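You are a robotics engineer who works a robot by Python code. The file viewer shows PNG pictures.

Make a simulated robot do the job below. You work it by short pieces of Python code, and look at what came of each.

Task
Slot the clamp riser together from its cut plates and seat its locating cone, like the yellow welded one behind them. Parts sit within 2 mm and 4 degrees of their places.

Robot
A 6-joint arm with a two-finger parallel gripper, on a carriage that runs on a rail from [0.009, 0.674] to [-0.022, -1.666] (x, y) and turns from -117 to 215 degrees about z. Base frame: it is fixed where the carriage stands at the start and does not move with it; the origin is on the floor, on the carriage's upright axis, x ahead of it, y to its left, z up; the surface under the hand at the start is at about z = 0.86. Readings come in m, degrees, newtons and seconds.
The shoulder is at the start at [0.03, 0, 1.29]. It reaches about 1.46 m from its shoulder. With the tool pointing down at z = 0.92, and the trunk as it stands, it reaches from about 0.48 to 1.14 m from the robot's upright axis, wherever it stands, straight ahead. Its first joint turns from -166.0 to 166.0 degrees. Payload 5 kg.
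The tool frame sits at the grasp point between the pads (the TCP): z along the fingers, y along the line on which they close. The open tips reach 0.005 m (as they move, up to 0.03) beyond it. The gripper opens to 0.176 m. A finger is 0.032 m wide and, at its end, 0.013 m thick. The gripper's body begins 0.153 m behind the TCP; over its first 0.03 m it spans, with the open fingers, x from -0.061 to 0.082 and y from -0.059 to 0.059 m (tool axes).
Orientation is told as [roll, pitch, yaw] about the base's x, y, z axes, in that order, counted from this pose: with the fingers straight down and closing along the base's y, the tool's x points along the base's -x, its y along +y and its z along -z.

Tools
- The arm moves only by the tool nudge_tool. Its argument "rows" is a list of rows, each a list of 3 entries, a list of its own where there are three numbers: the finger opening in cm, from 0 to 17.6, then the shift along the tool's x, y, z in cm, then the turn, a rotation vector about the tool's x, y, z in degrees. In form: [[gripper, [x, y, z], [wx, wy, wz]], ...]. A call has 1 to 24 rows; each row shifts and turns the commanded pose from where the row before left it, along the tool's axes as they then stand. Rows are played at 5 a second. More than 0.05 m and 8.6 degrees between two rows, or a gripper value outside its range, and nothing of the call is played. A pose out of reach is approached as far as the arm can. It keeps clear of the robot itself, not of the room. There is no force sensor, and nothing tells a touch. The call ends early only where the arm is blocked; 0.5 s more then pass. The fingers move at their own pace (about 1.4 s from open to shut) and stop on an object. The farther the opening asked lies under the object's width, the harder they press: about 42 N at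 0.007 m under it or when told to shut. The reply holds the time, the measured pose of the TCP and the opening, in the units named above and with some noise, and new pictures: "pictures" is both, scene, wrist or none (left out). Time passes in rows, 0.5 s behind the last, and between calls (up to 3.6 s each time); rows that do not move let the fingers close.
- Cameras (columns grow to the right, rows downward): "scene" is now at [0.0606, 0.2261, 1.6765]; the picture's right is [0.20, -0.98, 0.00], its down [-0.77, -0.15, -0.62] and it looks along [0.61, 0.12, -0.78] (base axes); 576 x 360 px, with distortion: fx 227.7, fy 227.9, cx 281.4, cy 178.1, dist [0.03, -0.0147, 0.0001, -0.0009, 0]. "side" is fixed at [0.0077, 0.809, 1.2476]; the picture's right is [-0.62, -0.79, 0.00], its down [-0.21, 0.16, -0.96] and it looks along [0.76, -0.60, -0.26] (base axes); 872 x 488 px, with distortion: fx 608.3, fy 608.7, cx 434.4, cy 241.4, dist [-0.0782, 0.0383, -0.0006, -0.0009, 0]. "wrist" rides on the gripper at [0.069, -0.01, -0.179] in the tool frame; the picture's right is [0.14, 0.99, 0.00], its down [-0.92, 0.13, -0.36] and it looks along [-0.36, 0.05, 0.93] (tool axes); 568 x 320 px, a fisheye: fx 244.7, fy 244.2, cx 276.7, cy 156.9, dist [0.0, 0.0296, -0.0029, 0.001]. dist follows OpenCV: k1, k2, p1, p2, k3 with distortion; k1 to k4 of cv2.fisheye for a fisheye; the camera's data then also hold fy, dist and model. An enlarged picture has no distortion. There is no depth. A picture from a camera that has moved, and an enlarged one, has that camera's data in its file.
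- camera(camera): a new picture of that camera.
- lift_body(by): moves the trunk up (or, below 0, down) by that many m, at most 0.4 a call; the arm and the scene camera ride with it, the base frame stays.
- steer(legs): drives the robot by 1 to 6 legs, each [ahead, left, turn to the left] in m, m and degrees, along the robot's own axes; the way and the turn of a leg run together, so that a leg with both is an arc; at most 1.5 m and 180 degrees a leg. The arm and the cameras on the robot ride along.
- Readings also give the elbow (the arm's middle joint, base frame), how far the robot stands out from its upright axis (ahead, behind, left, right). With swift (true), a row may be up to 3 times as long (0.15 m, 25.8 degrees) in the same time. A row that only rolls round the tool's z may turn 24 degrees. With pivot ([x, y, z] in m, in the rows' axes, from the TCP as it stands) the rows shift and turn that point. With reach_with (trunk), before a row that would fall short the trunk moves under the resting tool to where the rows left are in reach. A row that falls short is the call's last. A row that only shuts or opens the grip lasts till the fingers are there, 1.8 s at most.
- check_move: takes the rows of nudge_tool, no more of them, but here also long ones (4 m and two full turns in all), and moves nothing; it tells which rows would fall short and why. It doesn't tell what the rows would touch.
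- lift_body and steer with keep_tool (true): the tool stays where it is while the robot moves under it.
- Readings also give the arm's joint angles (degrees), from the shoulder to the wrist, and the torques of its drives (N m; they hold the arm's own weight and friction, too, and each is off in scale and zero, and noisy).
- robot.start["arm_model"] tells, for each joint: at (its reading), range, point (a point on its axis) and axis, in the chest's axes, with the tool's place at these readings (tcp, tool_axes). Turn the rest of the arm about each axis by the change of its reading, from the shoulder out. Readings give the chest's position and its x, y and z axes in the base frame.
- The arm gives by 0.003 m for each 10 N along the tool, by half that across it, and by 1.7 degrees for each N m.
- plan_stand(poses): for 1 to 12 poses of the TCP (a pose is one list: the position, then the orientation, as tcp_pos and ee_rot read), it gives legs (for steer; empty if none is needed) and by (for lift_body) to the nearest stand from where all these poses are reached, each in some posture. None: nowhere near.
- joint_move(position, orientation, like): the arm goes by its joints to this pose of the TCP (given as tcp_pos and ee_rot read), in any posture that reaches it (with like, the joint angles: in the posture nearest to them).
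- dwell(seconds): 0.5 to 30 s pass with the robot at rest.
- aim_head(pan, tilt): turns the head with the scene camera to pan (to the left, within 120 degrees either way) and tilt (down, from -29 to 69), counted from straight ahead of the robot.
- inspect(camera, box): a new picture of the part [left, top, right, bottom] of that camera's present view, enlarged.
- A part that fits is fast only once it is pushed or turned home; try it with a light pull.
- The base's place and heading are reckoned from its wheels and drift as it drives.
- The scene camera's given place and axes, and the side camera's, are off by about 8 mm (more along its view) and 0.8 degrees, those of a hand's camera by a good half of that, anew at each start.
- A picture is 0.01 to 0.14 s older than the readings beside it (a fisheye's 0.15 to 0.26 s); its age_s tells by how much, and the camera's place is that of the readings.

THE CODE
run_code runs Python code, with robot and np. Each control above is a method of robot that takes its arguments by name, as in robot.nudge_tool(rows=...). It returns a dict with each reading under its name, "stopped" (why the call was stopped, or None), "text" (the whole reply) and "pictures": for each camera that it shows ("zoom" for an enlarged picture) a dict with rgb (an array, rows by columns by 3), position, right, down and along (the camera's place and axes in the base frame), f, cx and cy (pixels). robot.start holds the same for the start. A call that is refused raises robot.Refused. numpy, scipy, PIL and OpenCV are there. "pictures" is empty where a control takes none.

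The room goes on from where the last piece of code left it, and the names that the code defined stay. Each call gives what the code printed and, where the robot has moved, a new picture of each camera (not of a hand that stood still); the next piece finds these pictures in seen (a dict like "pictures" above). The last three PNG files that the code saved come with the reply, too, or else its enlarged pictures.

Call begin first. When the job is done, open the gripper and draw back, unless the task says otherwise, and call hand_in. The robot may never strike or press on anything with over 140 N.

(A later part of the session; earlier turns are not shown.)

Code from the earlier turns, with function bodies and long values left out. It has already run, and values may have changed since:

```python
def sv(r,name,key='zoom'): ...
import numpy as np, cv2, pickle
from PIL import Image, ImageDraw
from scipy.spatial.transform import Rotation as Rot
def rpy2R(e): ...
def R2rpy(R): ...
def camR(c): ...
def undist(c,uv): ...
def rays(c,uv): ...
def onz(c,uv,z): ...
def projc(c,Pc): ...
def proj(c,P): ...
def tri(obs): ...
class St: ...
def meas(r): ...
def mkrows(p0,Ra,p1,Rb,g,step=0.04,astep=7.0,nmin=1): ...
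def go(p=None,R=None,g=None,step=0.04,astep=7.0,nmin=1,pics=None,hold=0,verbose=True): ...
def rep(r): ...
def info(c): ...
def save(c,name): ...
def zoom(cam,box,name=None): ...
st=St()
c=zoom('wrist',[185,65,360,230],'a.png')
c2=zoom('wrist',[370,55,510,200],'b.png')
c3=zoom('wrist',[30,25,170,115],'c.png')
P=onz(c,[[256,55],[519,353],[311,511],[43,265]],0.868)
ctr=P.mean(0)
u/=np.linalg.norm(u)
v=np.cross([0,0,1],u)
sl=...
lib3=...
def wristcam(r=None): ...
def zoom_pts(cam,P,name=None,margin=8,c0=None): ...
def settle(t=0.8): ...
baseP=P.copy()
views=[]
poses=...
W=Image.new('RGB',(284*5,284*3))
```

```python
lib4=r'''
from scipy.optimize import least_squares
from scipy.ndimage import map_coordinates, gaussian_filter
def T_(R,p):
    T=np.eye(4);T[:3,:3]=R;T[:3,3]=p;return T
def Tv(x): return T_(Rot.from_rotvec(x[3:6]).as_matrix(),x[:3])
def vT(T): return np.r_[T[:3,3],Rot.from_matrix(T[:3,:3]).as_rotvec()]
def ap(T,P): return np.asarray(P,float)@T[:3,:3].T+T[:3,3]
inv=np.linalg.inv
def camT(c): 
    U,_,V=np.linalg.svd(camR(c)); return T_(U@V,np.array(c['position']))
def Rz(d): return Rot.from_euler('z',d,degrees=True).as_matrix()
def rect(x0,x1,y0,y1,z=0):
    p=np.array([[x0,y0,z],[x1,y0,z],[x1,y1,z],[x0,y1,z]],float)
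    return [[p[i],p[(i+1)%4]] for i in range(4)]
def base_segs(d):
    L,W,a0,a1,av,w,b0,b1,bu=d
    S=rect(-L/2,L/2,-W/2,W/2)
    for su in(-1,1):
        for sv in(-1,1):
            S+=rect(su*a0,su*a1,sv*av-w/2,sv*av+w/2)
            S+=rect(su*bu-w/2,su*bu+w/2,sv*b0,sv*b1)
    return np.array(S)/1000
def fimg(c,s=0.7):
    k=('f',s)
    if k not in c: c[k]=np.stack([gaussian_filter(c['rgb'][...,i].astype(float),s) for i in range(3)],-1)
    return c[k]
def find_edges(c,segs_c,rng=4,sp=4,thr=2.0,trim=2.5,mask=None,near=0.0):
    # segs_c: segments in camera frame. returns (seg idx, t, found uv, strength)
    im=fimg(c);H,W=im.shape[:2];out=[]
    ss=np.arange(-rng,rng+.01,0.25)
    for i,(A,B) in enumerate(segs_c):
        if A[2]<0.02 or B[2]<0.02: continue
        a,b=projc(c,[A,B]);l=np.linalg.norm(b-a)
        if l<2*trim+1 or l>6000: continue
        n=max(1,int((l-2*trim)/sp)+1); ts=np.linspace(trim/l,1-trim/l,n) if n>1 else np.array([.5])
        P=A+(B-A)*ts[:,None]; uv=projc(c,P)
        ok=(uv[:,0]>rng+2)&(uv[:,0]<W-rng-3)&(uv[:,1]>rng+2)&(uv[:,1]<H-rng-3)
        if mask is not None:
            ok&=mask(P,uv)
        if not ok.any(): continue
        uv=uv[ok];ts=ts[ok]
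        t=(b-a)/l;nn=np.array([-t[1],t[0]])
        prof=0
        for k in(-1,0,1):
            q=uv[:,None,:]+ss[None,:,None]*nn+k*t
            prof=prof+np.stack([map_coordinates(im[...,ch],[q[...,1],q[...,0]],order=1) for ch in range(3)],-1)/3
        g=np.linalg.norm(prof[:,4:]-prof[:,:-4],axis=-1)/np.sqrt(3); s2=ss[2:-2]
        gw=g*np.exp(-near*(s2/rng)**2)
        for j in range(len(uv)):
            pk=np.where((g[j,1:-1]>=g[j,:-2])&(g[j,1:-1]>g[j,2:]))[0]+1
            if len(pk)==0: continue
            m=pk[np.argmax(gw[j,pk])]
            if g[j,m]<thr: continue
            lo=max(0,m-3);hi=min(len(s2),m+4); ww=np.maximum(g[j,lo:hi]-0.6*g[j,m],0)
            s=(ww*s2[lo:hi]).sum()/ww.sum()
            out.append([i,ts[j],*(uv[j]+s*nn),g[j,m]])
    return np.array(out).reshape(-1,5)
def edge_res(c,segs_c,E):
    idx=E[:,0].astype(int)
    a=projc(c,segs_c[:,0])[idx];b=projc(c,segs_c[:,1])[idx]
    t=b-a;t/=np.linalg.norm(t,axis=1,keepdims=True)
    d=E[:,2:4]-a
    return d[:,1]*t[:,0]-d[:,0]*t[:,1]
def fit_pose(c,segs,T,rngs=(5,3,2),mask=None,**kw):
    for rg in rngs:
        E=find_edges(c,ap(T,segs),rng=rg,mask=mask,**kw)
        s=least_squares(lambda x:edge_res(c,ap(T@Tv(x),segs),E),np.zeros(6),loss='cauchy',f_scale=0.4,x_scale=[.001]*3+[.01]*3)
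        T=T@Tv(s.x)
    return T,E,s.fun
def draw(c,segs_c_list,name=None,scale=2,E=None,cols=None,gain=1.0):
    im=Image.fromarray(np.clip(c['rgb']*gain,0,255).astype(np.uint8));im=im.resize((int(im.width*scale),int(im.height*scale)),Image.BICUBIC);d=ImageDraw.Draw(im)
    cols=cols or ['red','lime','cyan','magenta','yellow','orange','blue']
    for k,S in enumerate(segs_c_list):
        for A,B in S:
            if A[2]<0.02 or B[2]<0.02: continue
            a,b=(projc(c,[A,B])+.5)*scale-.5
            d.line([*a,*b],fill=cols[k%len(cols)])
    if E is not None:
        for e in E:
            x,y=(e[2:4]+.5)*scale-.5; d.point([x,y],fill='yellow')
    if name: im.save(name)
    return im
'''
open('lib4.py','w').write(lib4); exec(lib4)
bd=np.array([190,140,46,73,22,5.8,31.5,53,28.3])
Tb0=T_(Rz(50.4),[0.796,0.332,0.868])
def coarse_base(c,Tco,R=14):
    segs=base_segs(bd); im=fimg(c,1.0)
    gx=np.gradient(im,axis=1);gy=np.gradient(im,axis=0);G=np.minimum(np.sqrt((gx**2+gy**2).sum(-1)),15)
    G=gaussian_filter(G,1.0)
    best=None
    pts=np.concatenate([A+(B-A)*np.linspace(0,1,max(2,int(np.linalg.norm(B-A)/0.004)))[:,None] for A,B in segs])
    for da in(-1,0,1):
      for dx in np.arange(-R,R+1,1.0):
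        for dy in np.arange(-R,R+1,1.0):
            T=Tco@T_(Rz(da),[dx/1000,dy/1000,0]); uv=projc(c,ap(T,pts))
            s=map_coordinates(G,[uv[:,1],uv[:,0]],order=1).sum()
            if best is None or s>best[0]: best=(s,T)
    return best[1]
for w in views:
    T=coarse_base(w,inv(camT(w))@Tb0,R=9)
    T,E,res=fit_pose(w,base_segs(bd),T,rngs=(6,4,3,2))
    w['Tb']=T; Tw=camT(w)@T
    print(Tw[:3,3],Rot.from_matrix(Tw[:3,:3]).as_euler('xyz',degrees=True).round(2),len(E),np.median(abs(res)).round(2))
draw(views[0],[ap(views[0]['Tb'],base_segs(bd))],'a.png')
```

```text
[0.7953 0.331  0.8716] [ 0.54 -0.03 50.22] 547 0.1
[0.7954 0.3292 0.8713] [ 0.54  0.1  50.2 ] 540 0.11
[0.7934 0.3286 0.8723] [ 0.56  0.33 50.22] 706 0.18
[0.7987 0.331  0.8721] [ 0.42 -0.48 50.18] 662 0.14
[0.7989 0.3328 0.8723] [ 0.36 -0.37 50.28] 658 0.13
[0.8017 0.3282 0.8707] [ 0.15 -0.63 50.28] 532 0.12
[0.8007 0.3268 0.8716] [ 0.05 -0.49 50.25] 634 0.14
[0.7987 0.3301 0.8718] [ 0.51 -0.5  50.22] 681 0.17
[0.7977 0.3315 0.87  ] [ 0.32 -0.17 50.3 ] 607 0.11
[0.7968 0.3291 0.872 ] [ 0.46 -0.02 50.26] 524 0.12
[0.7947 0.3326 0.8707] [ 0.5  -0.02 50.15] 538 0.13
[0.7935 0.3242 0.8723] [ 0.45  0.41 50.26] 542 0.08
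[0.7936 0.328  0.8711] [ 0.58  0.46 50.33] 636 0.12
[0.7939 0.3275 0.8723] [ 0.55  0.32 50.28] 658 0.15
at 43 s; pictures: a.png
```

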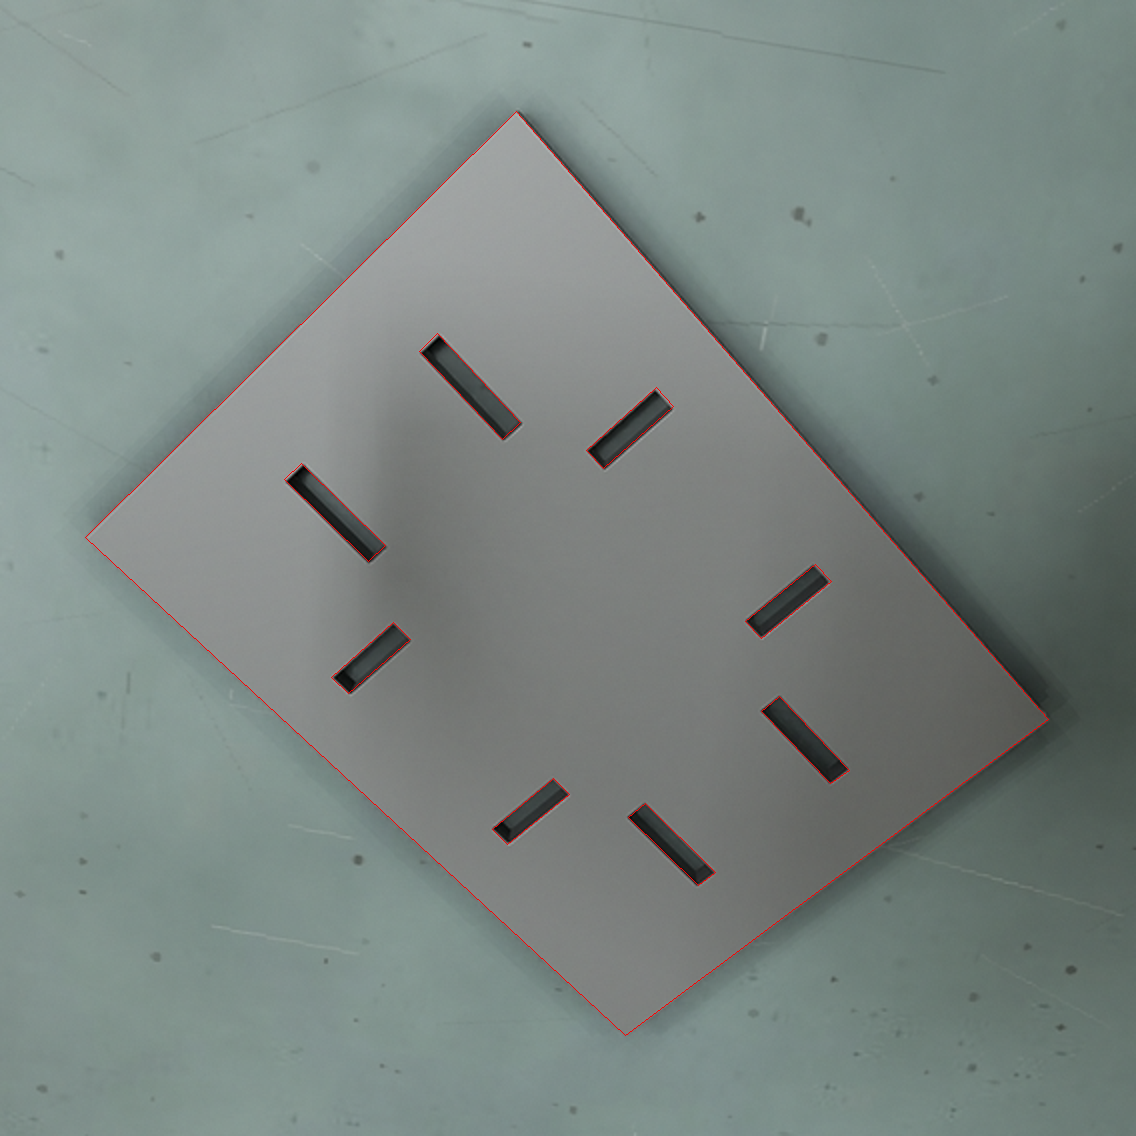

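```python
for it in range(2):
    Es=[find_edges(w,ap(w['Tb'],base_segs(bd)),rng=2) for w in views]
    def f(x):
        d=np.r_[190,x[:8]]; S=base_segs(d)
        return np.concatenate([edge_res(w,ap(w['Tb']@Tv(x[8+6*i:14+6*i]),S),Es[i]) for i,w in enumerate(views)])
    s=least_squares(f,np.r_[bd[1:],np.zeros(6*len(views))],loss='cauchy',f_scale=0.3,x_scale=[1]*8+([.001]*3+[.01]*3)*len(views),max_nfev=15)
    bd=np.r_[190,s.x[:8]]
    for i,w in enumerate(views): w['Tb']=w['Tb']@Tv(s.x[8+6*i:14+6*i])
    print(bd,np.median(abs(s.fun)))
for w in views:
    X=inv(T_(w['tR'],w['tp']))@camT(w); print(X[:3,3],np.degrees(vT(X)[3:]).round(2))
def he(src):
    def f(x):
        X=X0@Tv(x[:6]); Tb=T_(Rot.from_euler('xyz',x[9:12]).as_matrix(),x[6:9]); out=[]
        for w in views:
            Tc=w['Tb'].copy(); Tc[:3,3]*=x[12]
            Tt=Tb@inv(Tc)@inv(X)
            Tm=src(w)
            out+= list((Tt[:3,3]-Tm[:3,3])/0.0005)+list(Rot.from_matrix(Tt[:3,:3]@Tm[:3,:3].T).as_rotvec()/np.radians(0.1))
        return np.array(out)
    s=least_squares(f,np.r_[np.zeros(6),0.796,0.33,0.87,0,0,np.radians(50.2),1])
    print('dX',s.x[:3]*1000,np.degrees(s.x[3:6]),'base',s.x[6:9],np.degrees(s.x[9:12]),'scale',s.x[12])
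    print('sd',np.sqrt(np.diag(inv(s.jac.T@s.jac)))*1000)
    R_=s.fun.reshape(-1,6)*[.5,.5,.5,.1,.1,.1]; print(R_.round(2)); print(R_.std(0))
    return X0@Tv(s.x[:6]),s.x
X0=Tv(np.mean([vT(inv(T_(w['tR'],w['tp']))@camT(w)) for w in views],0))
Xa,xa=he(lambda w:T_(w['tR'],w['tp']))
Xb,xb=he(lambda w:camT(w)@inv(X0))
Xc,xc=he(lambda w:T_(w['cR'],w['cp']))
```

```text
[190.     140.1747  45.6179  72.6552  22.0514   6.064   31.6166  52.6736  28.065 ] 0.0869688773814763
[190.     140.1742  45.6048  72.6458  22.0515   6.067   31.6147  52.6414  28.0603] 0.08980524075627727
[ 0.0692 -0.0104 -0.1772] [-17.48 -15.34  80.92]
[ 0.0688 -0.0082 -0.1784] [-17.47 -15.34  81.05]
[ 0.0691 -0.0099 -0.1791] [-17.56 -15.1   81.1 ]
[ 0.0687 -0.0087 -0.1789] [-17.5  -15.2   81.12]
[ 0.0701 -0.0086 -0.1791] [-17.45 -15.12  81.02]
[ 0.068  -0.0076 -0.1775] [-17.46 -15.15  81.02]
[ 0.0695 -0.0107 -0.1784] [-17.36 -15.26  81.16]
[ 0.0699 -0.0109 -0.1792] [-17.59 -15.14  80.97]
[ 0.0681 -0.008  -0.1785] [-17.44 -15.27  81.  ]
[ 0.069  -0.009  -0.1785] [-17.32 -15.41  81.08]
[ 0.0694 -0.0086 -0.1788] [-17.6  -15.35  81.14]
[ 0.0696 -0.0085 -0.1799] [-17.49 -15.32  81.13]
[ 0.0688 -0.01   -0.179 ] [-17.39 -15.22  80.95]
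[ 0.0686 -0.0107 -0.1799] [-17.43 -15.14  80.99]
dX [-1.9263 -2.3738  5.6708] [-0.2341 -0.3789  0.1974] base [0.7969 0.3267 0.8654] [ 0.345  -0.1062 49.9361] scale 1.000764327519412
sd [0.2917 0.3927 1.0382 0.5705 1.2336 2.9215 0.1932 0.1908 1.1213 0.5668 0.5652 3.1138 3.1022]
[[ 0.15 -1.44 -1.51 -0.06  0.02  0.11]
 [ 0.48  1.91 -0.06  0.04 -0.04  0.01]
 [ 0.15 -0.32 -0.34  0.15  0.16 -0.  ]
 [ 0.75 -0.1  -0.53 -0.06  0.02  0.01]
 [-0.38  0.41 -0.5   0.03  0.03  0.  ]
 [ 0.98 -0.13 -0.42 -0.01  0.02  0.04]
 [-0.98  0.75 -0.26  0.02 -0.02 -0.11]
 [-0.27 -0.4   0.54 -0.05 -0.14  0.01]
 [ 0.62  0.21  1.06  0.06  0.1   0.02]
 [-0.62 -0.12 -0.21 -0.13  0.   -0.04]
 [-0.36 -0.02 -0.01  0.01 -0.02 -0.06]
 [-0.64  0.32  0.68  0.08  0.02 -0.09]
 [-0.52 -0.77  1.04 -0.06 -0.09  0.03]
 [ 0.63 -0.3   0.52 -0.08  0.11  0.05]]
[0.5956 0.7371 0.6788 0.0711 0.0752 0.0552]
dX [-1.8435 -2.0123  5.7616] [-0.2535 -0.3795  0.214 ] base [0.7974 0.3269 0.8665] [ 0.3236 -0.1336 49.9204] scale 0.9977187949103277
sd [0.2913 0.3925 1.0383 0.5705 1.2335 2.9226 0.193  0.1905 1.1213 0.5669 0.5654 3.1148 3.1022]
[[ 0.35 -0.19 -0.09  0.01  0.08  0.  ]
 [ 0.21  1.05  0.39  0.09  0.01  0.03]
 [ 0.5  -0.21 -0.49  0.05  0.01  0.03]
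 [ 0.18 -0.08 -0.57 -0.09  0.04  0.07]
 [-0.12 -1.   -1.02 -0.06 -0.01 -0.04]
 [-0.65  0.99  0.88 -0.05  0.04 -0.01]
 [ 0.47 -0.52  0.2  -0.04 -0.07  0.01]
 [ 1.04  0.08 -0.07 -0.12 -0.04 -0.04]
 [-0.66 -0.01  0.94  0.12  0.06 -0.01]
 [-0.48  0.38  0.13  0.06 -0.07  0.03]
 [-0.15 -0.83 -0.06 -0.07  0.13 -0.  ]
 [ 0.35  0.57 -0.52  0.01 -0.01  0.  ]
 [-0.92 -0.5   0.67  0.01 -0.11 -0.07]
 [-0.13  0.27 -0.4  -0.04  0.01 -0.03]]
[0.5263 0.5932 0.5582 0.0681 0.0611 0.0345]
dX [-2.2848 -3.2023  6.1992] [-0.3029 -0.4606  0.4739] base [0.7965 0.3258 0.8652] [ 0.2947 -0.172  49.5551] scale 0.998253718408681
sd [0.2913 0.3918 1.0385 0.5705 1.2325 2.9235 0.1934 0.1907 1.1213 0.5671 0.5655 3.1153 3.1022]
[[-0.65 -0.44  1.18  0.02  0.   -0.09]
 [ 0.65  0.35  1.42  0.02  0.04 -0.09]
 [ 0.07  0.84 -0.45  0.02  0.05  0.01]
 [ 0.07  1.04 -0.73  0.    0.15  0.12]
 [-0.53  0.82 -0.2  -0.06  0.17  0.11]
 [-0.54  1.15 -0.56 -0.12  0.08  0.24]
 [-0.44 -0.72 -1.65 -0.04 -0.13 -0.11]
 [ 0.5  -0.35 -0.3  -0.15 -0.13  0.07]
 [ 0.29 -0.46 -0.4   0.12 -0.06  0.06]
 [ 0.87 -0.64 -0.6   0.08 -0.05 -0.13]
 [ 0.15 -0.44  0.72  0.06  0.04 -0.18]
 [-0.88 -0.48  1.46  0.03 -0.2   0.12]
 [ 0.31 -0.23 -0.02  0.01  0.   -0.06]
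 [ 0.11 -0.43  0.13  0.    0.05 -0.05]]
[0.5078 0.6556 0.8656 0.0715 0.1006 0.1165]
at 43 s; pictures: none, as the robot has not moved
```

```python
def avgT(w):
    A=T_(w['tR'],w['tp']);B=camT(w)@inv(X0); return A@Tv(0.55*vT(inv(A)@B))
Xh,xh=he(avgT)
print(Xh)
Tbase=T_(Rot.from_euler('xyz',xh[9:12]).as_matrix(),xh[6:9])
def wT(w): return avgT(w)@Xh
rackP=np.array([[x,y,z] for x in(0.65,0.83) for y in(0.52,0.69) for z in(0.865,0.95)])
rv=[]
for p,e in [([0.66,0.60,1.06],[0,0,0]),([0.60,0.60,1.02],[0,-20,0]),([0.73,0.60,1.03],[0,0,-90]),([0.73,0.60,1.03],[0,0,90])]:
    go(p,e,verbose=False); rep(settle()); rv.append(zoom_pts('wrist',rackP,margin=2))
W=Image.new('RGB',(568*2,568*2))
for i,w in enumerate(rv): W.paste(Image.fromarray(w['rgb']),(568*(i%2),568*(i//2)))
W.save('a.png')
```

```text
dX [-1.8806 -2.1749  5.7206] [-0.2447 -0.3793  0.2067] base [0.7972 0.3268 0.866 ] [ 0.3332 -0.1213 49.9273] scale 0.9990886282222077
sd [0.2915 0.3926 1.0382 0.5705 1.2336 2.9221 0.1931 0.1906 1.1213 0.5669 0.5653 3.1143 3.1022]
[[ 0.26 -0.75 -0.73 -0.02  0.05  0.05]
 [ 0.33  1.44  0.19  0.07 -0.01  0.02]
 [ 0.34 -0.26 -0.42  0.09  0.08  0.01]
 [ 0.44 -0.09 -0.55 -0.08  0.03  0.05]
 [-0.23 -0.37 -0.79 -0.02  0.01 -0.02]
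 [ 0.09  0.49  0.3  -0.03  0.03  0.01]
 [-0.18  0.05 -0.01 -0.02 -0.04 -0.05]
 [ 0.45 -0.14  0.21 -0.09 -0.08 -0.02]
 [-0.08  0.09  1.    0.09  0.08  0.01]
 [-0.55  0.15 -0.03 -0.02 -0.04 -0.  ]
 [-0.24 -0.47 -0.04 -0.04  0.06 -0.03]
 [-0.1   0.46  0.02  0.04  0.   -0.04]
 [-0.74 -0.62  0.84 -0.02 -0.1  -0.02]
 [ 0.21  0.01  0.02 -0.06  0.05  0.01]]
[0.3539 0.5309 0.4991 0.0565 0.0556 0.0279]
[[ 0.1323 -0.9219 -0.3642  0.0687]
 [ 0.9912  0.125   0.0436 -0.0111]
 [ 0.0053 -0.3667  0.9303 -0.1726]
 [ 0.      0.      0.      1.    ]]
t 46.1 tcp [0.661  0.5992 1.0636] err mm [ 1.  -0.8  3.6] rot [0.0, 0.0, 0.1] rerr [0.  0.  0.1] w 0.1759
t 48.0 tcp [0.6019 0.6016 1.0226] err mm [1.9 1.6 2.6] rot [0.1, -20.2, -0.1] rerr [ 0.09 -0.2  -0.07] w 0.1759
t 52.0 tcp [0.7285 0.5991 1.0315] err mm [-1.5 -0.9  1.5] rot [-0.1, -0.1, -89.7] rerr [-0.1  0.1  0.3] w 0.1759
t 58.7 tcp [0.7304 0.6008 1.0314] err mm [0.4 0.8 1.4] rot [0.3, -0.1, 89.6] rerr [ 0.1  0.3 -0.4] w 0.1759
at 59 s; pictures: scene, wrist, side, a.png
```

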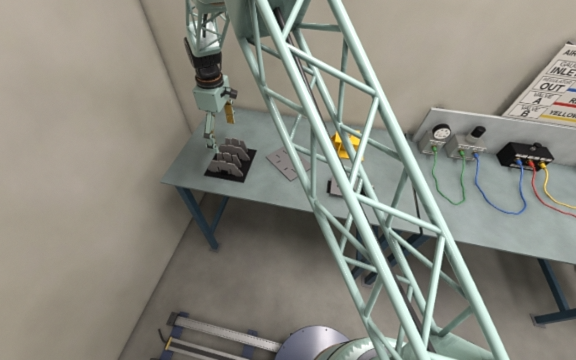

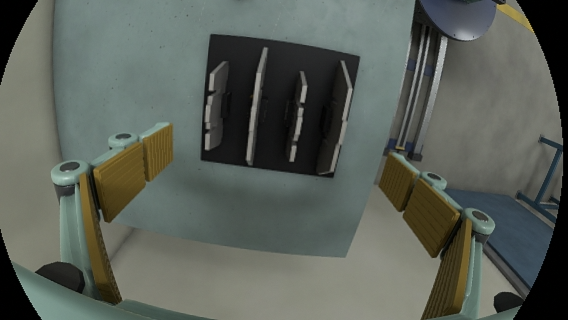

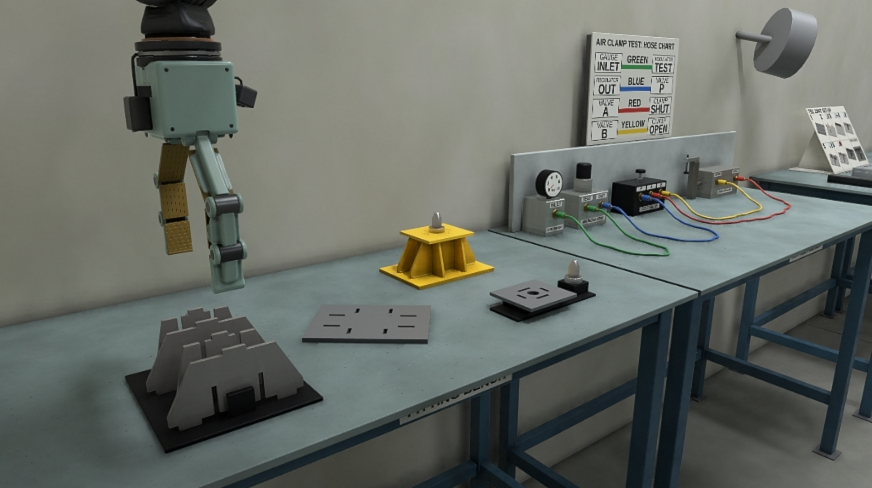

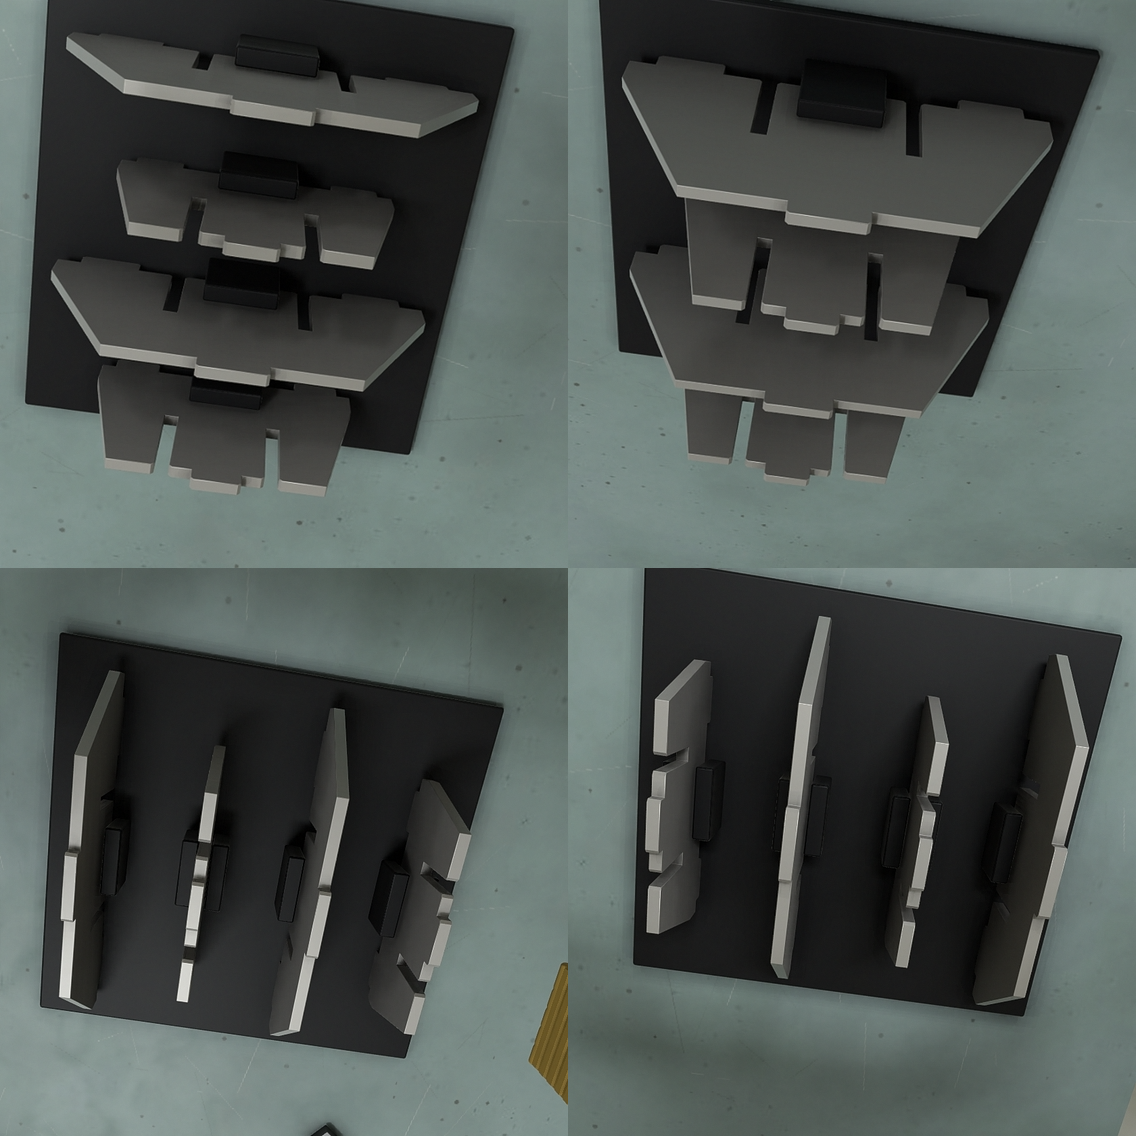

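```python
go([0.73,0.60,1.10],[0,0,0]); settle()
def wc(w):
    T=wT(w); d=dict(w); d['position']=T[:3,3]; d['right'],d['down'],d['along']=T[:3,0],T[:3,1],T[:3,2]; return d
def setT(w,T):
    d=dict(w); d['position']=T[:3,3]; d['right'],d['down'],d['along']=T[:3,0],T[:3,1],T[:3,2]; return d
sb=zoom('side',[295,285,440,366]); 
Tside0=camT(sb)
# initial from clicked corners
cor=ap(Tbase,np.array([[95,70,0],[95,-70,0],[-95,-70,0],[-95,70,0]])/1000)
print(proj(sb,cor)); save(sb,'a.png')
s1=zoom('side',[155,300,315,440],'b.png'); print(info(s1))
```

```text
t 61.7 tcp [0.7316 0.5998 1.1002] err mm [ 1.6 -0.2  0.2] rot [0.1, -0.3, -0.3] rerr [ 0.1 -0.3 -0.3] w 0.1759
[[ 25.347  303.344 ]
 [144.8228 107.7221]
 [795.4757 116.7574]
 [771.2597 314.9682]]
{'position': array([0.0077, 0.809 , 1.2476]), 'right': array([-0.6184, -0.7858,  0.    ]), 'down': array([-0.2069,  0.1628, -0.9647]), 'along': array([ 0.7581, -0.5966, -0.2632]), 'f': 2057.1, 'cx': 1120.9, 'cy': -198.9, 'age_s': 0.023}
at 63 s; pictures: scene, wrist, side, a.png, b.png
```

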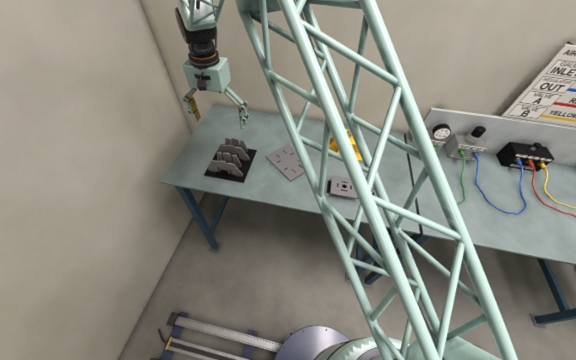

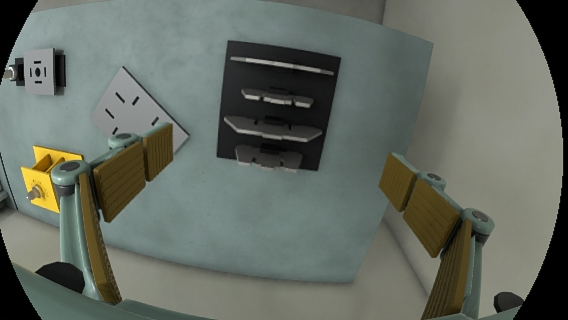

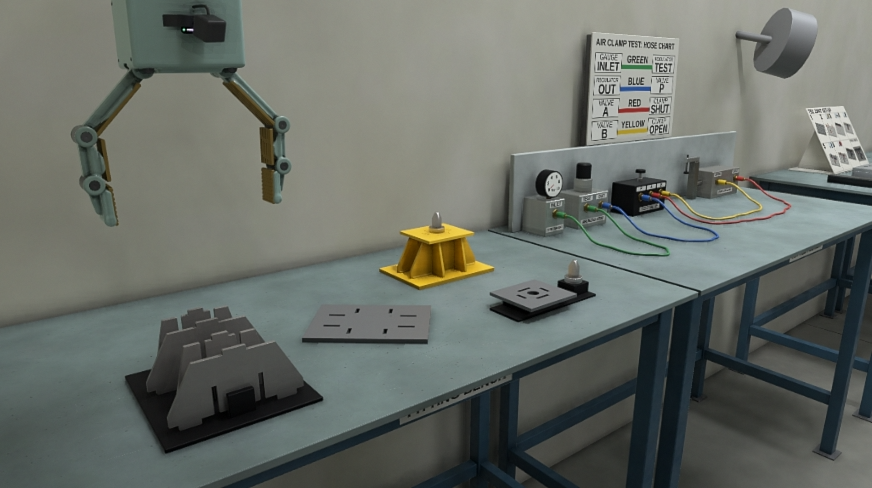

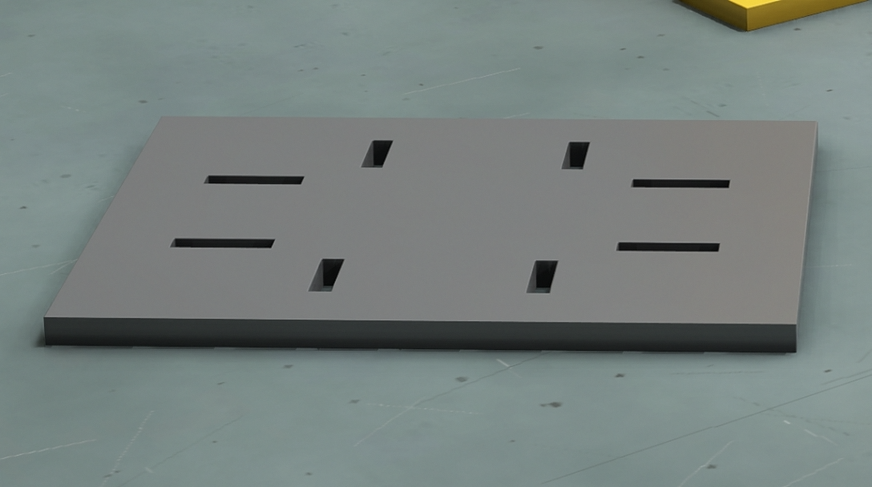

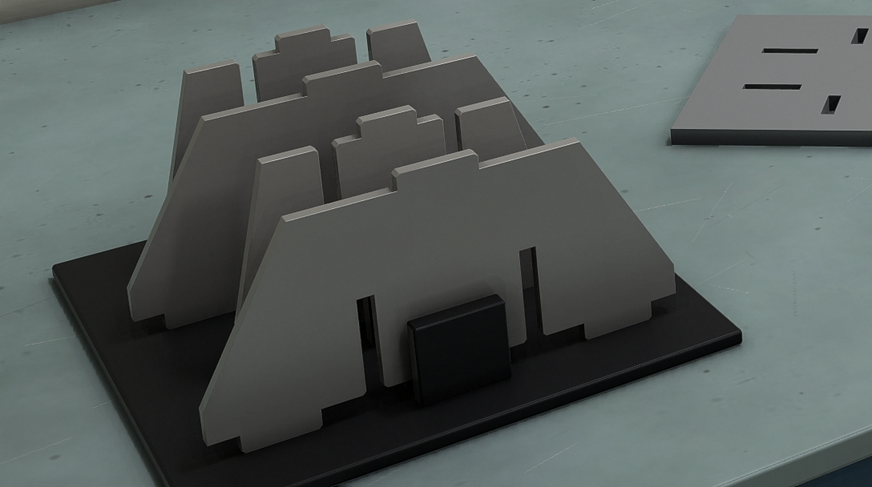

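```python
uvc=np.array([[45,317.5],[163,116],[817,121],[797,323]])
pri=np.array([.005,.005,.008,np.radians(.5),np.radians(.5),np.radians(.5)])
s=least_squares(lambda x:np.r_[(projc(sb,ap(inv(Tside0@Tv(x)),cor))-uvc).ravel(),x/pri],np.zeros(6),x_scale=pri)
print(s.x,s.fun); Tside=Tside0@Tv(s.x)
T,E,res=fit_pose(sb,base_segs(bd),inv(Tside)@Tbase,rngs=(3,2,2)); print(np.median(abs(res)))
Ts2=Tbase@inv(T); x=vT(inv(Tside0)@Ts2); print(x[:3],np.degrees(x[3:]))
sb['Tb']=T
# triangulate a few rack corners from wrist views
rw=[wc(w) for w in rv]
for i,w in enumerate(rv): Image.fromarray(w['rgb']).resize((1136,1136),Image.BICUBIC).save(f'r{i}.png')
Image.fromarray(s1['rgb']).resize((1744,974),Image.BICUBIC).save('b.png')
```

```text
[-0.0037 -0.0041  0.0073 -0.0036 -0.0018  0.0077] [ 0.2556 -0.6054 -0.3356  0.621   0.5057 -0.1328 -0.4415  0.1386 -0.7473 -0.819   0.9134 -0.4077 -0.201   0.8844]
0.12827257883559184
[-0.0033 -0.0054  0.0083] [-0.284  -0.1281  0.3951]
at 63 s; pictures: r2.png, r3.png, b.png
```

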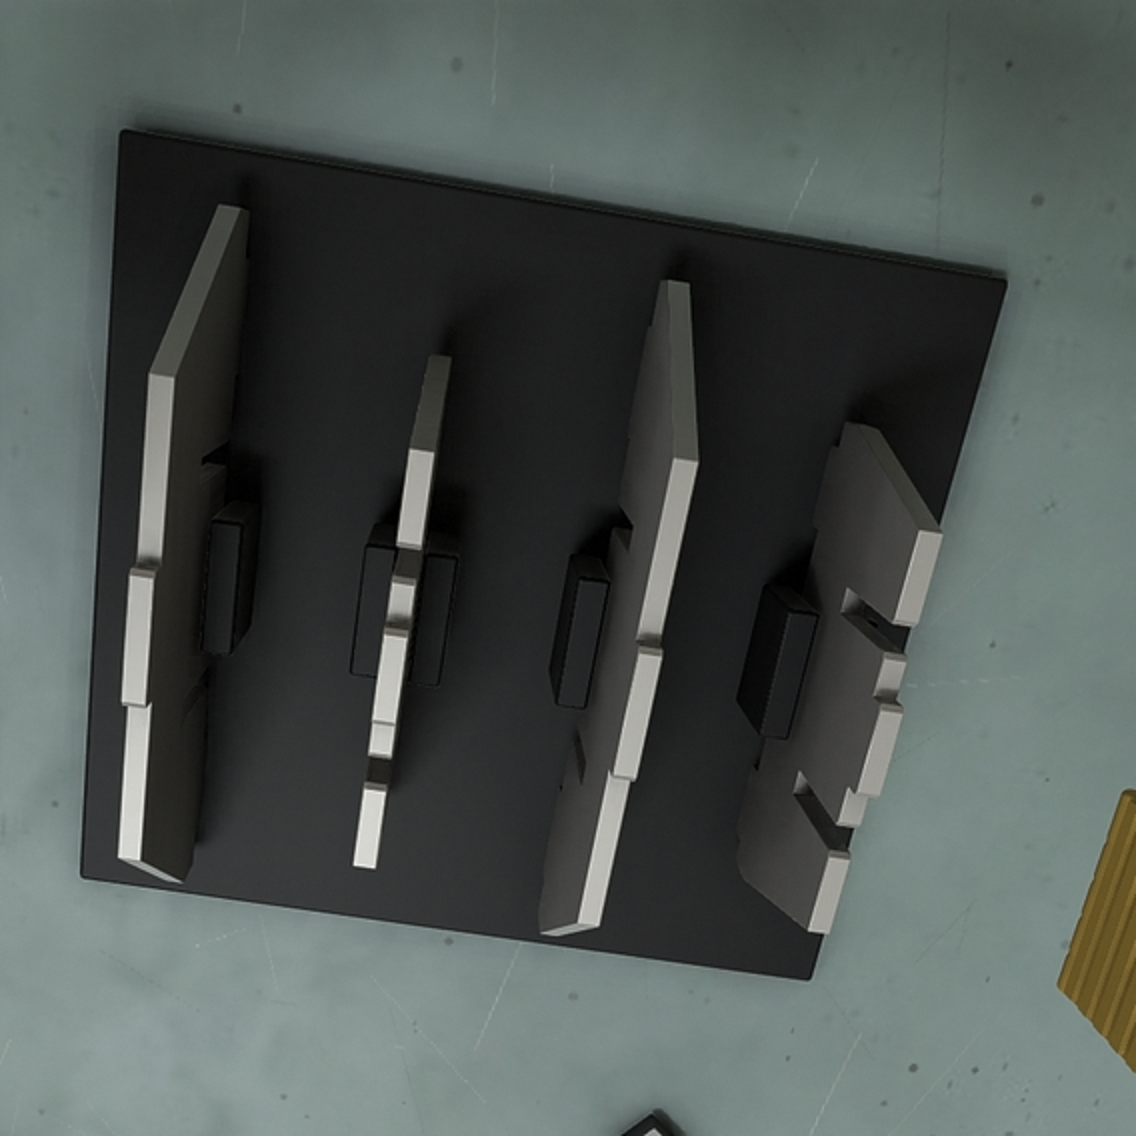

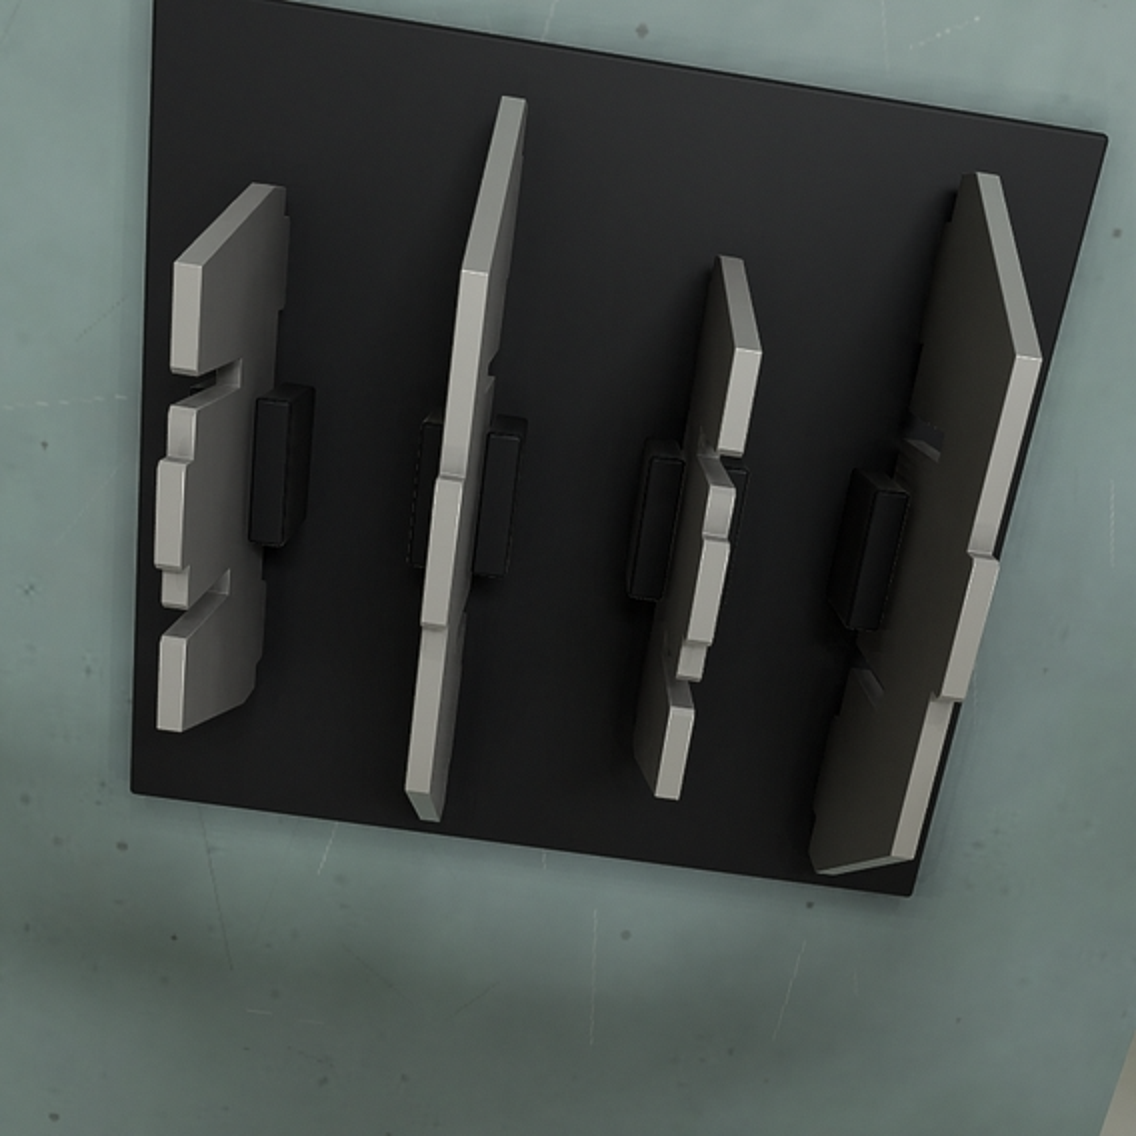

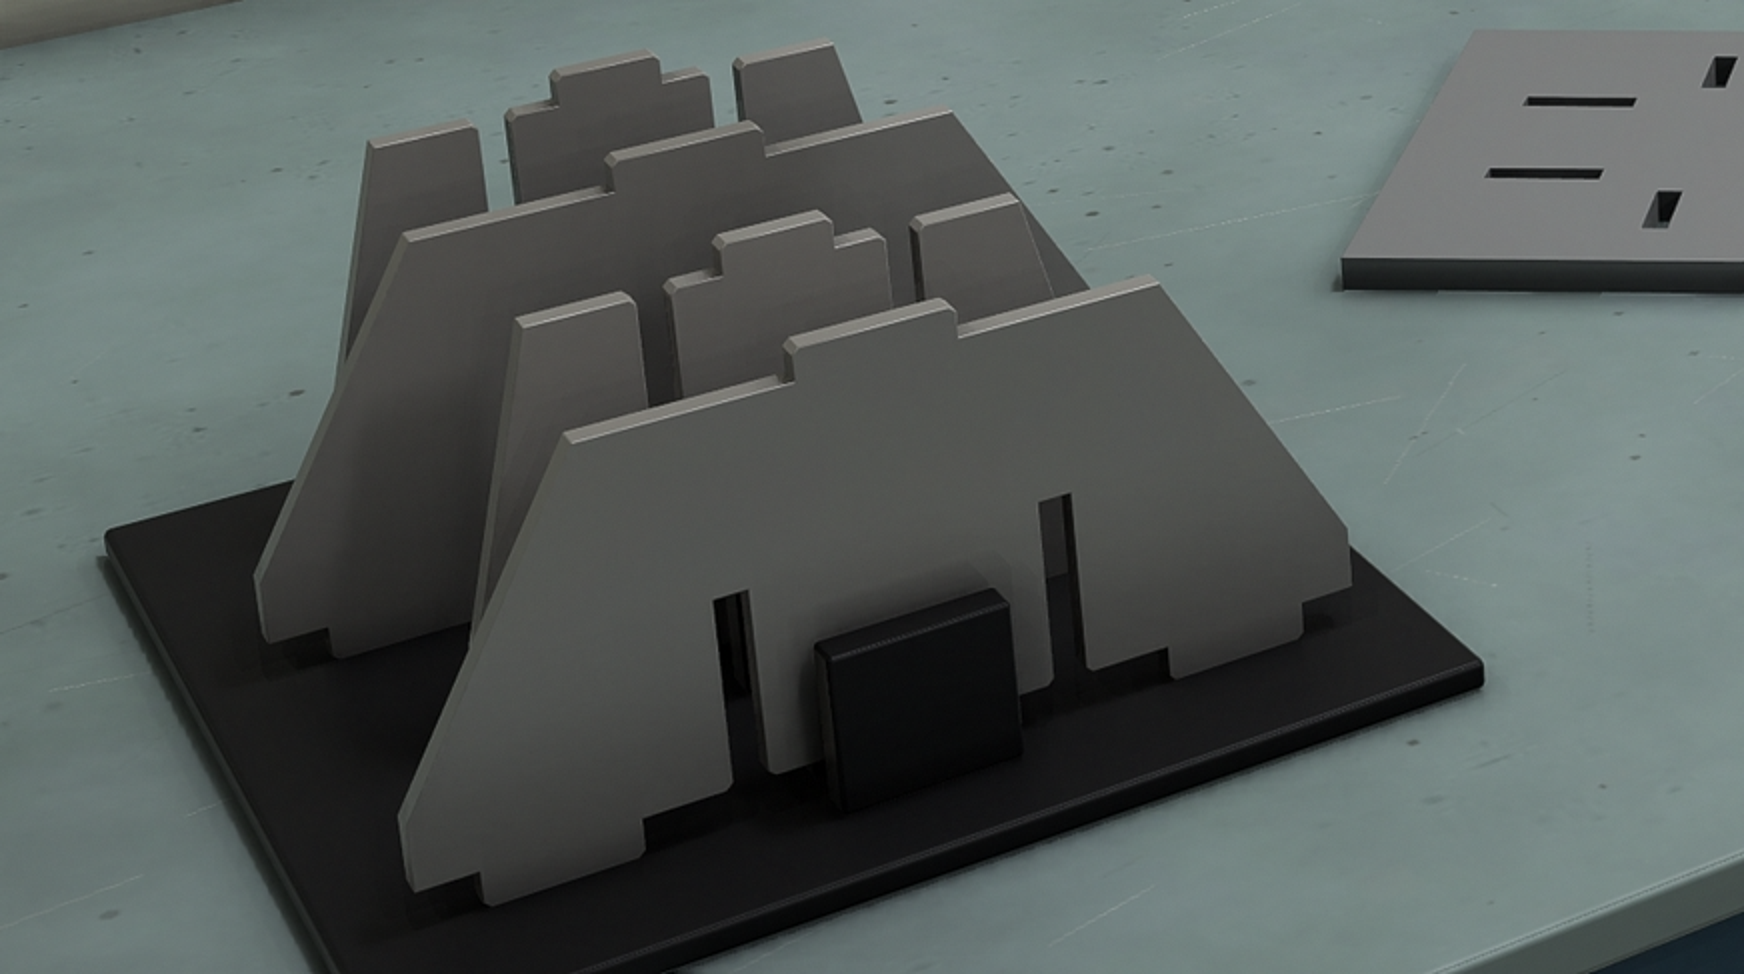

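View /workdir/runs/start0/r1.png

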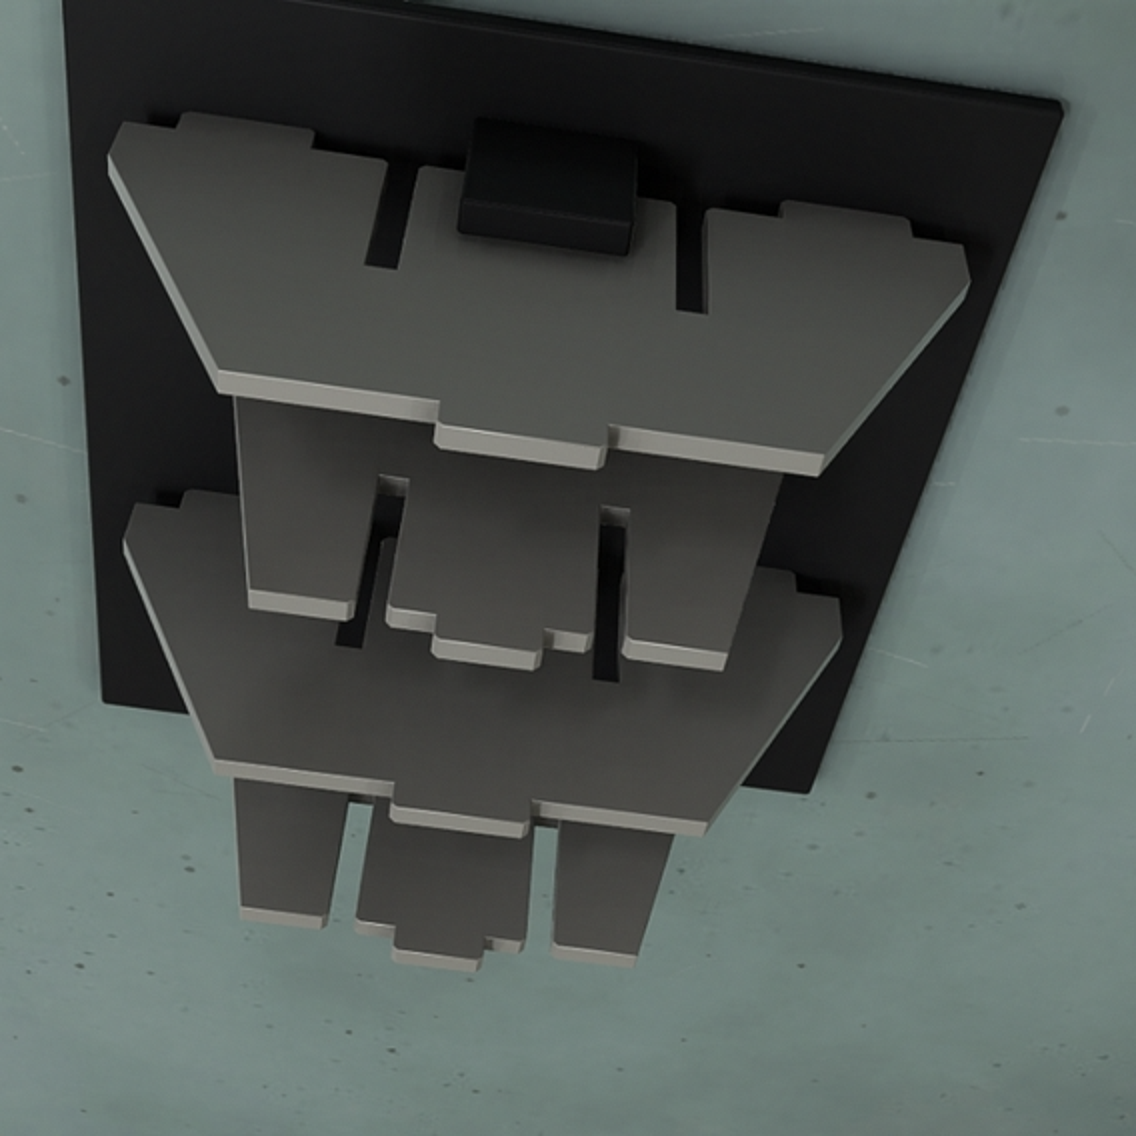

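View /workdir/runs/start0/r0.png

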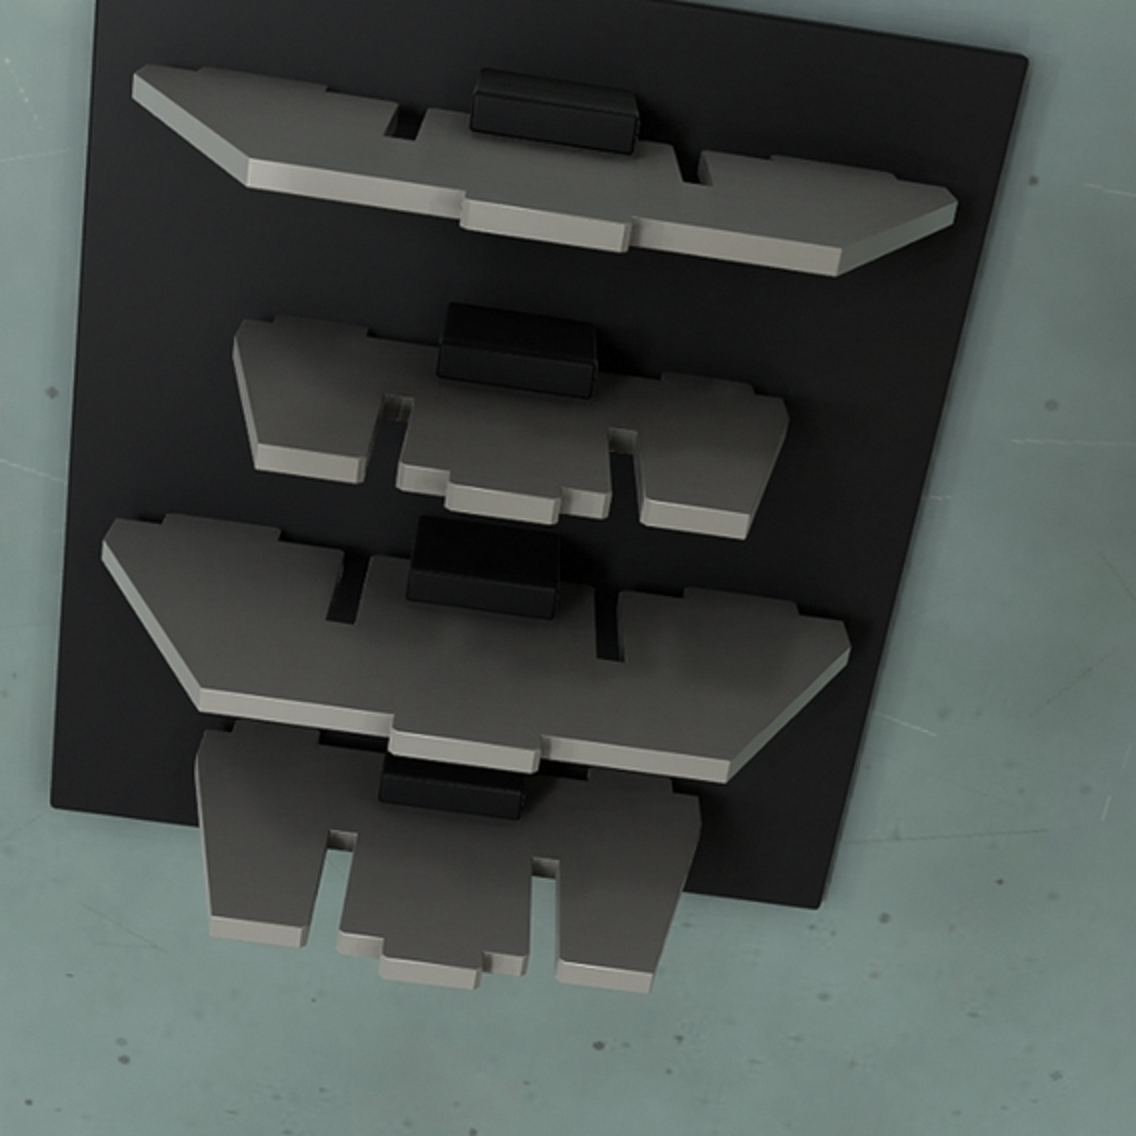

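```python
h=lambda p:(np.array(p,float)+.5)/2-.5
obs={'L1':[[(248,159),(219,371),(119,857),(1042,357)],[(841,248),(823,455),(149,374),(914,858)]],
'S1':[[(258,444),(249,591),(354,866),(761,351)],[(749,514),(728,655),(411,448),(678,799)]],
'L2':[[(202,689),(215,760),(578,924),(487,273)],[(730,762),(707,823),(674,458),(428,793)]],
'S2':[[(211,916),(241,906),(809,931),(201,265)],[(654,975),(638,955),(919,530),(181,731)]]}
C={}
for k,o in obs.items():
    C[k]=np.array([tri([(rw[i],h(p)) for i,p in enumerate(q)]) for q in o])
    d=C[k][1]-C[k][0]
    print(k,C[k].tolist(),np.linalg.norm(d),np.degrees(np.arctan2(d[1],d[0])),[np.round(proj(rw[i],C[k][0])[0]-h(o[0][i]),1) for i in range(4)])
def onplane(c,uv,T):
    d=rays(c,uv);o=np.array(c['position']);n=T[:3,1];t=((T[:3,3]-o)@n)/(d@n)
    return ap(inv(T),o+d*t[:,None])*1000
def fr(k):
    d=C[k][1]-C[k][0]; return T_(Rz(np.degrees(np.arctan2(d[1],d[0]))),C[k].mean(0))
s1c=setT(s1,Ts2)
print(proj(s1c,C['L1'])*2)
print(onplane(s1c,h([(1159,283),(1346,528),(1351,585),(1303,602),(1303,633),(1297,639),(1177,679),(1170,675),(1168,648),(1093,671),(1086,665),(1071,493),(1039,502),(1053,678),(1047,686),(959,338),(956,312),(947,305),(803,347),(795,356),(574,444),(405,821),(416,892)]),fr('L1')).round(1))
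print(onplane(rw[1],h([(109,155),(124,122),(177,128),(184,113),(314,130),(312,147),(388,162),(365,264),(397,268),(970,280),(962,244),(912,237),(905,217)]),fr('L1')).round(1))
print(onplane(rw[0],h([(234,345),(243,321),(272,323),(277,316),(368,328),(366,336),(384,394),(413,398),(789,415),(783,398),(753,394),(751,385),(662,373),(660,380),(451,484),(560,498)]),fr('S1')).round(1))
```

```text
L1 [[0.6579381209267523, 0.5450932252049939, 0.9427408900123176], [0.6594294567195984, 0.6444631168934049, 0.9430836824966776]] 0.09938167317619923 89.14017384073027 [array([-0.1,  0.1]), array([-0. , -0.4]), array([-1. ,  0.6]), array([-1.4,  0.6])]
S1 [[0.7078342836287449, 0.550283323227754, 0.9428865657506827], [0.7092803683687585, 0.6378460842567965, 0.9429654313154029]] 0.0875747366532255 89.05385554200727 [array([-0.7,  0.4]), array([ 0.6, -0.4]), array([-0.9,  0.3]), array([-0.9,  0.4])]
L2 [[0.7576171766535661, 0.5434892386174918, 0.9426754401908665], [0.7592210052177083, 0.6429722973600764, 0.9428998087430429]] 0.09949623904495544 89.07637894311294 [array([-1. ,  0.2]), array([ 0.4, -0.3]), array([-0.6,  0.1]), array([-0.8,  0.7])]
S2 [[0.8076640320849008, 0.5485253720952823, 0.9422367764109552], [0.8089234525608199, 0.6362724184284475, 0.9425890006590943]] 0.08775679086002851 89.17769854971085 [array([-0.4,  0.1]), array([ 0.3, -0.4]), array([-0.9,  0.4]), array([-1.3,  0.7])]
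[[1166.6812  283.1925]
 [ 584.2965  443.7683]]
[[-48.2   0.    0.4]
 [-79.7  -0.  -57.7]
 [-79.9  -0.  -69.4]
 [-70.3   0.  -69.6]
 [-69.8   0.  -75.8]
 [-68.6   0.  -76.5]
 [-45.3   0.  -76.4]
 [-44.1   0.  -75.2]
 [-44.2   0.  -69.8]
 [-30.1  -0.  -69.4]
 [-29.    0.  -67.8]
 [-29.1   0.  -34.1]
 [-23.4   0.  -34. ]
 [-22.9  -0.  -68.2]
 [-21.7   0.  -69.3]
 [-12.3  -0.    0.5]
 [-12.2   0.    5.4]
 [-10.8   0.    7.1]
 [ 13.7   0.    6.6]
 [ 15.2   0.    5.4]
 [ 51.3   0.    0.7]
 [ 83.9  -0.  -55.6]
 [ 83.8  -0.  -68.6]]
[[-81.2   0.  -57.5]
 [-81.3   0.  -69.4]
 [-71.4   0.  -70. ]
 [-71.2   0.  -75.7]
 [-46.2   0.  -76.4]
 [-45.6   0.  -70.2]
 [-30.9   0.  -68.8]
 [-30.7   0.  -34.7]
 [-25.    0.  -34.9]
 [ 81.4   0.  -57. ]
 [ 81.4   0.  -69.1]
 [ 71.4   0.  -69. ]
 [ 70.7   0.  -75.9]]
[[-56.7   0.  -52.4]
 [-57.7   0.  -68.9]
 [-51.8   0.  -70.5]
 [-51.5  -0.  -75.8]
 [-32.   -0.  -76.9]
 [-31.8   0.  -71.1]
 [-24.7   0.  -36.1]
 [-19.1  -0.  -36.3]
 [ 58.3   0.  -59.8]
 [ 58.3   0.  -70.8]
 [ 51.7   0.  -70.5]
 [ 51.9  -0.  -76.6]
 [ 32.2   0.  -75.8]
 [ 31.5   0.  -70.7]
 [ -9.2   0.    5.1]
 [  9.9   0.    4.4]]
at 63 s; pictures: none, as the robot has not moved
```

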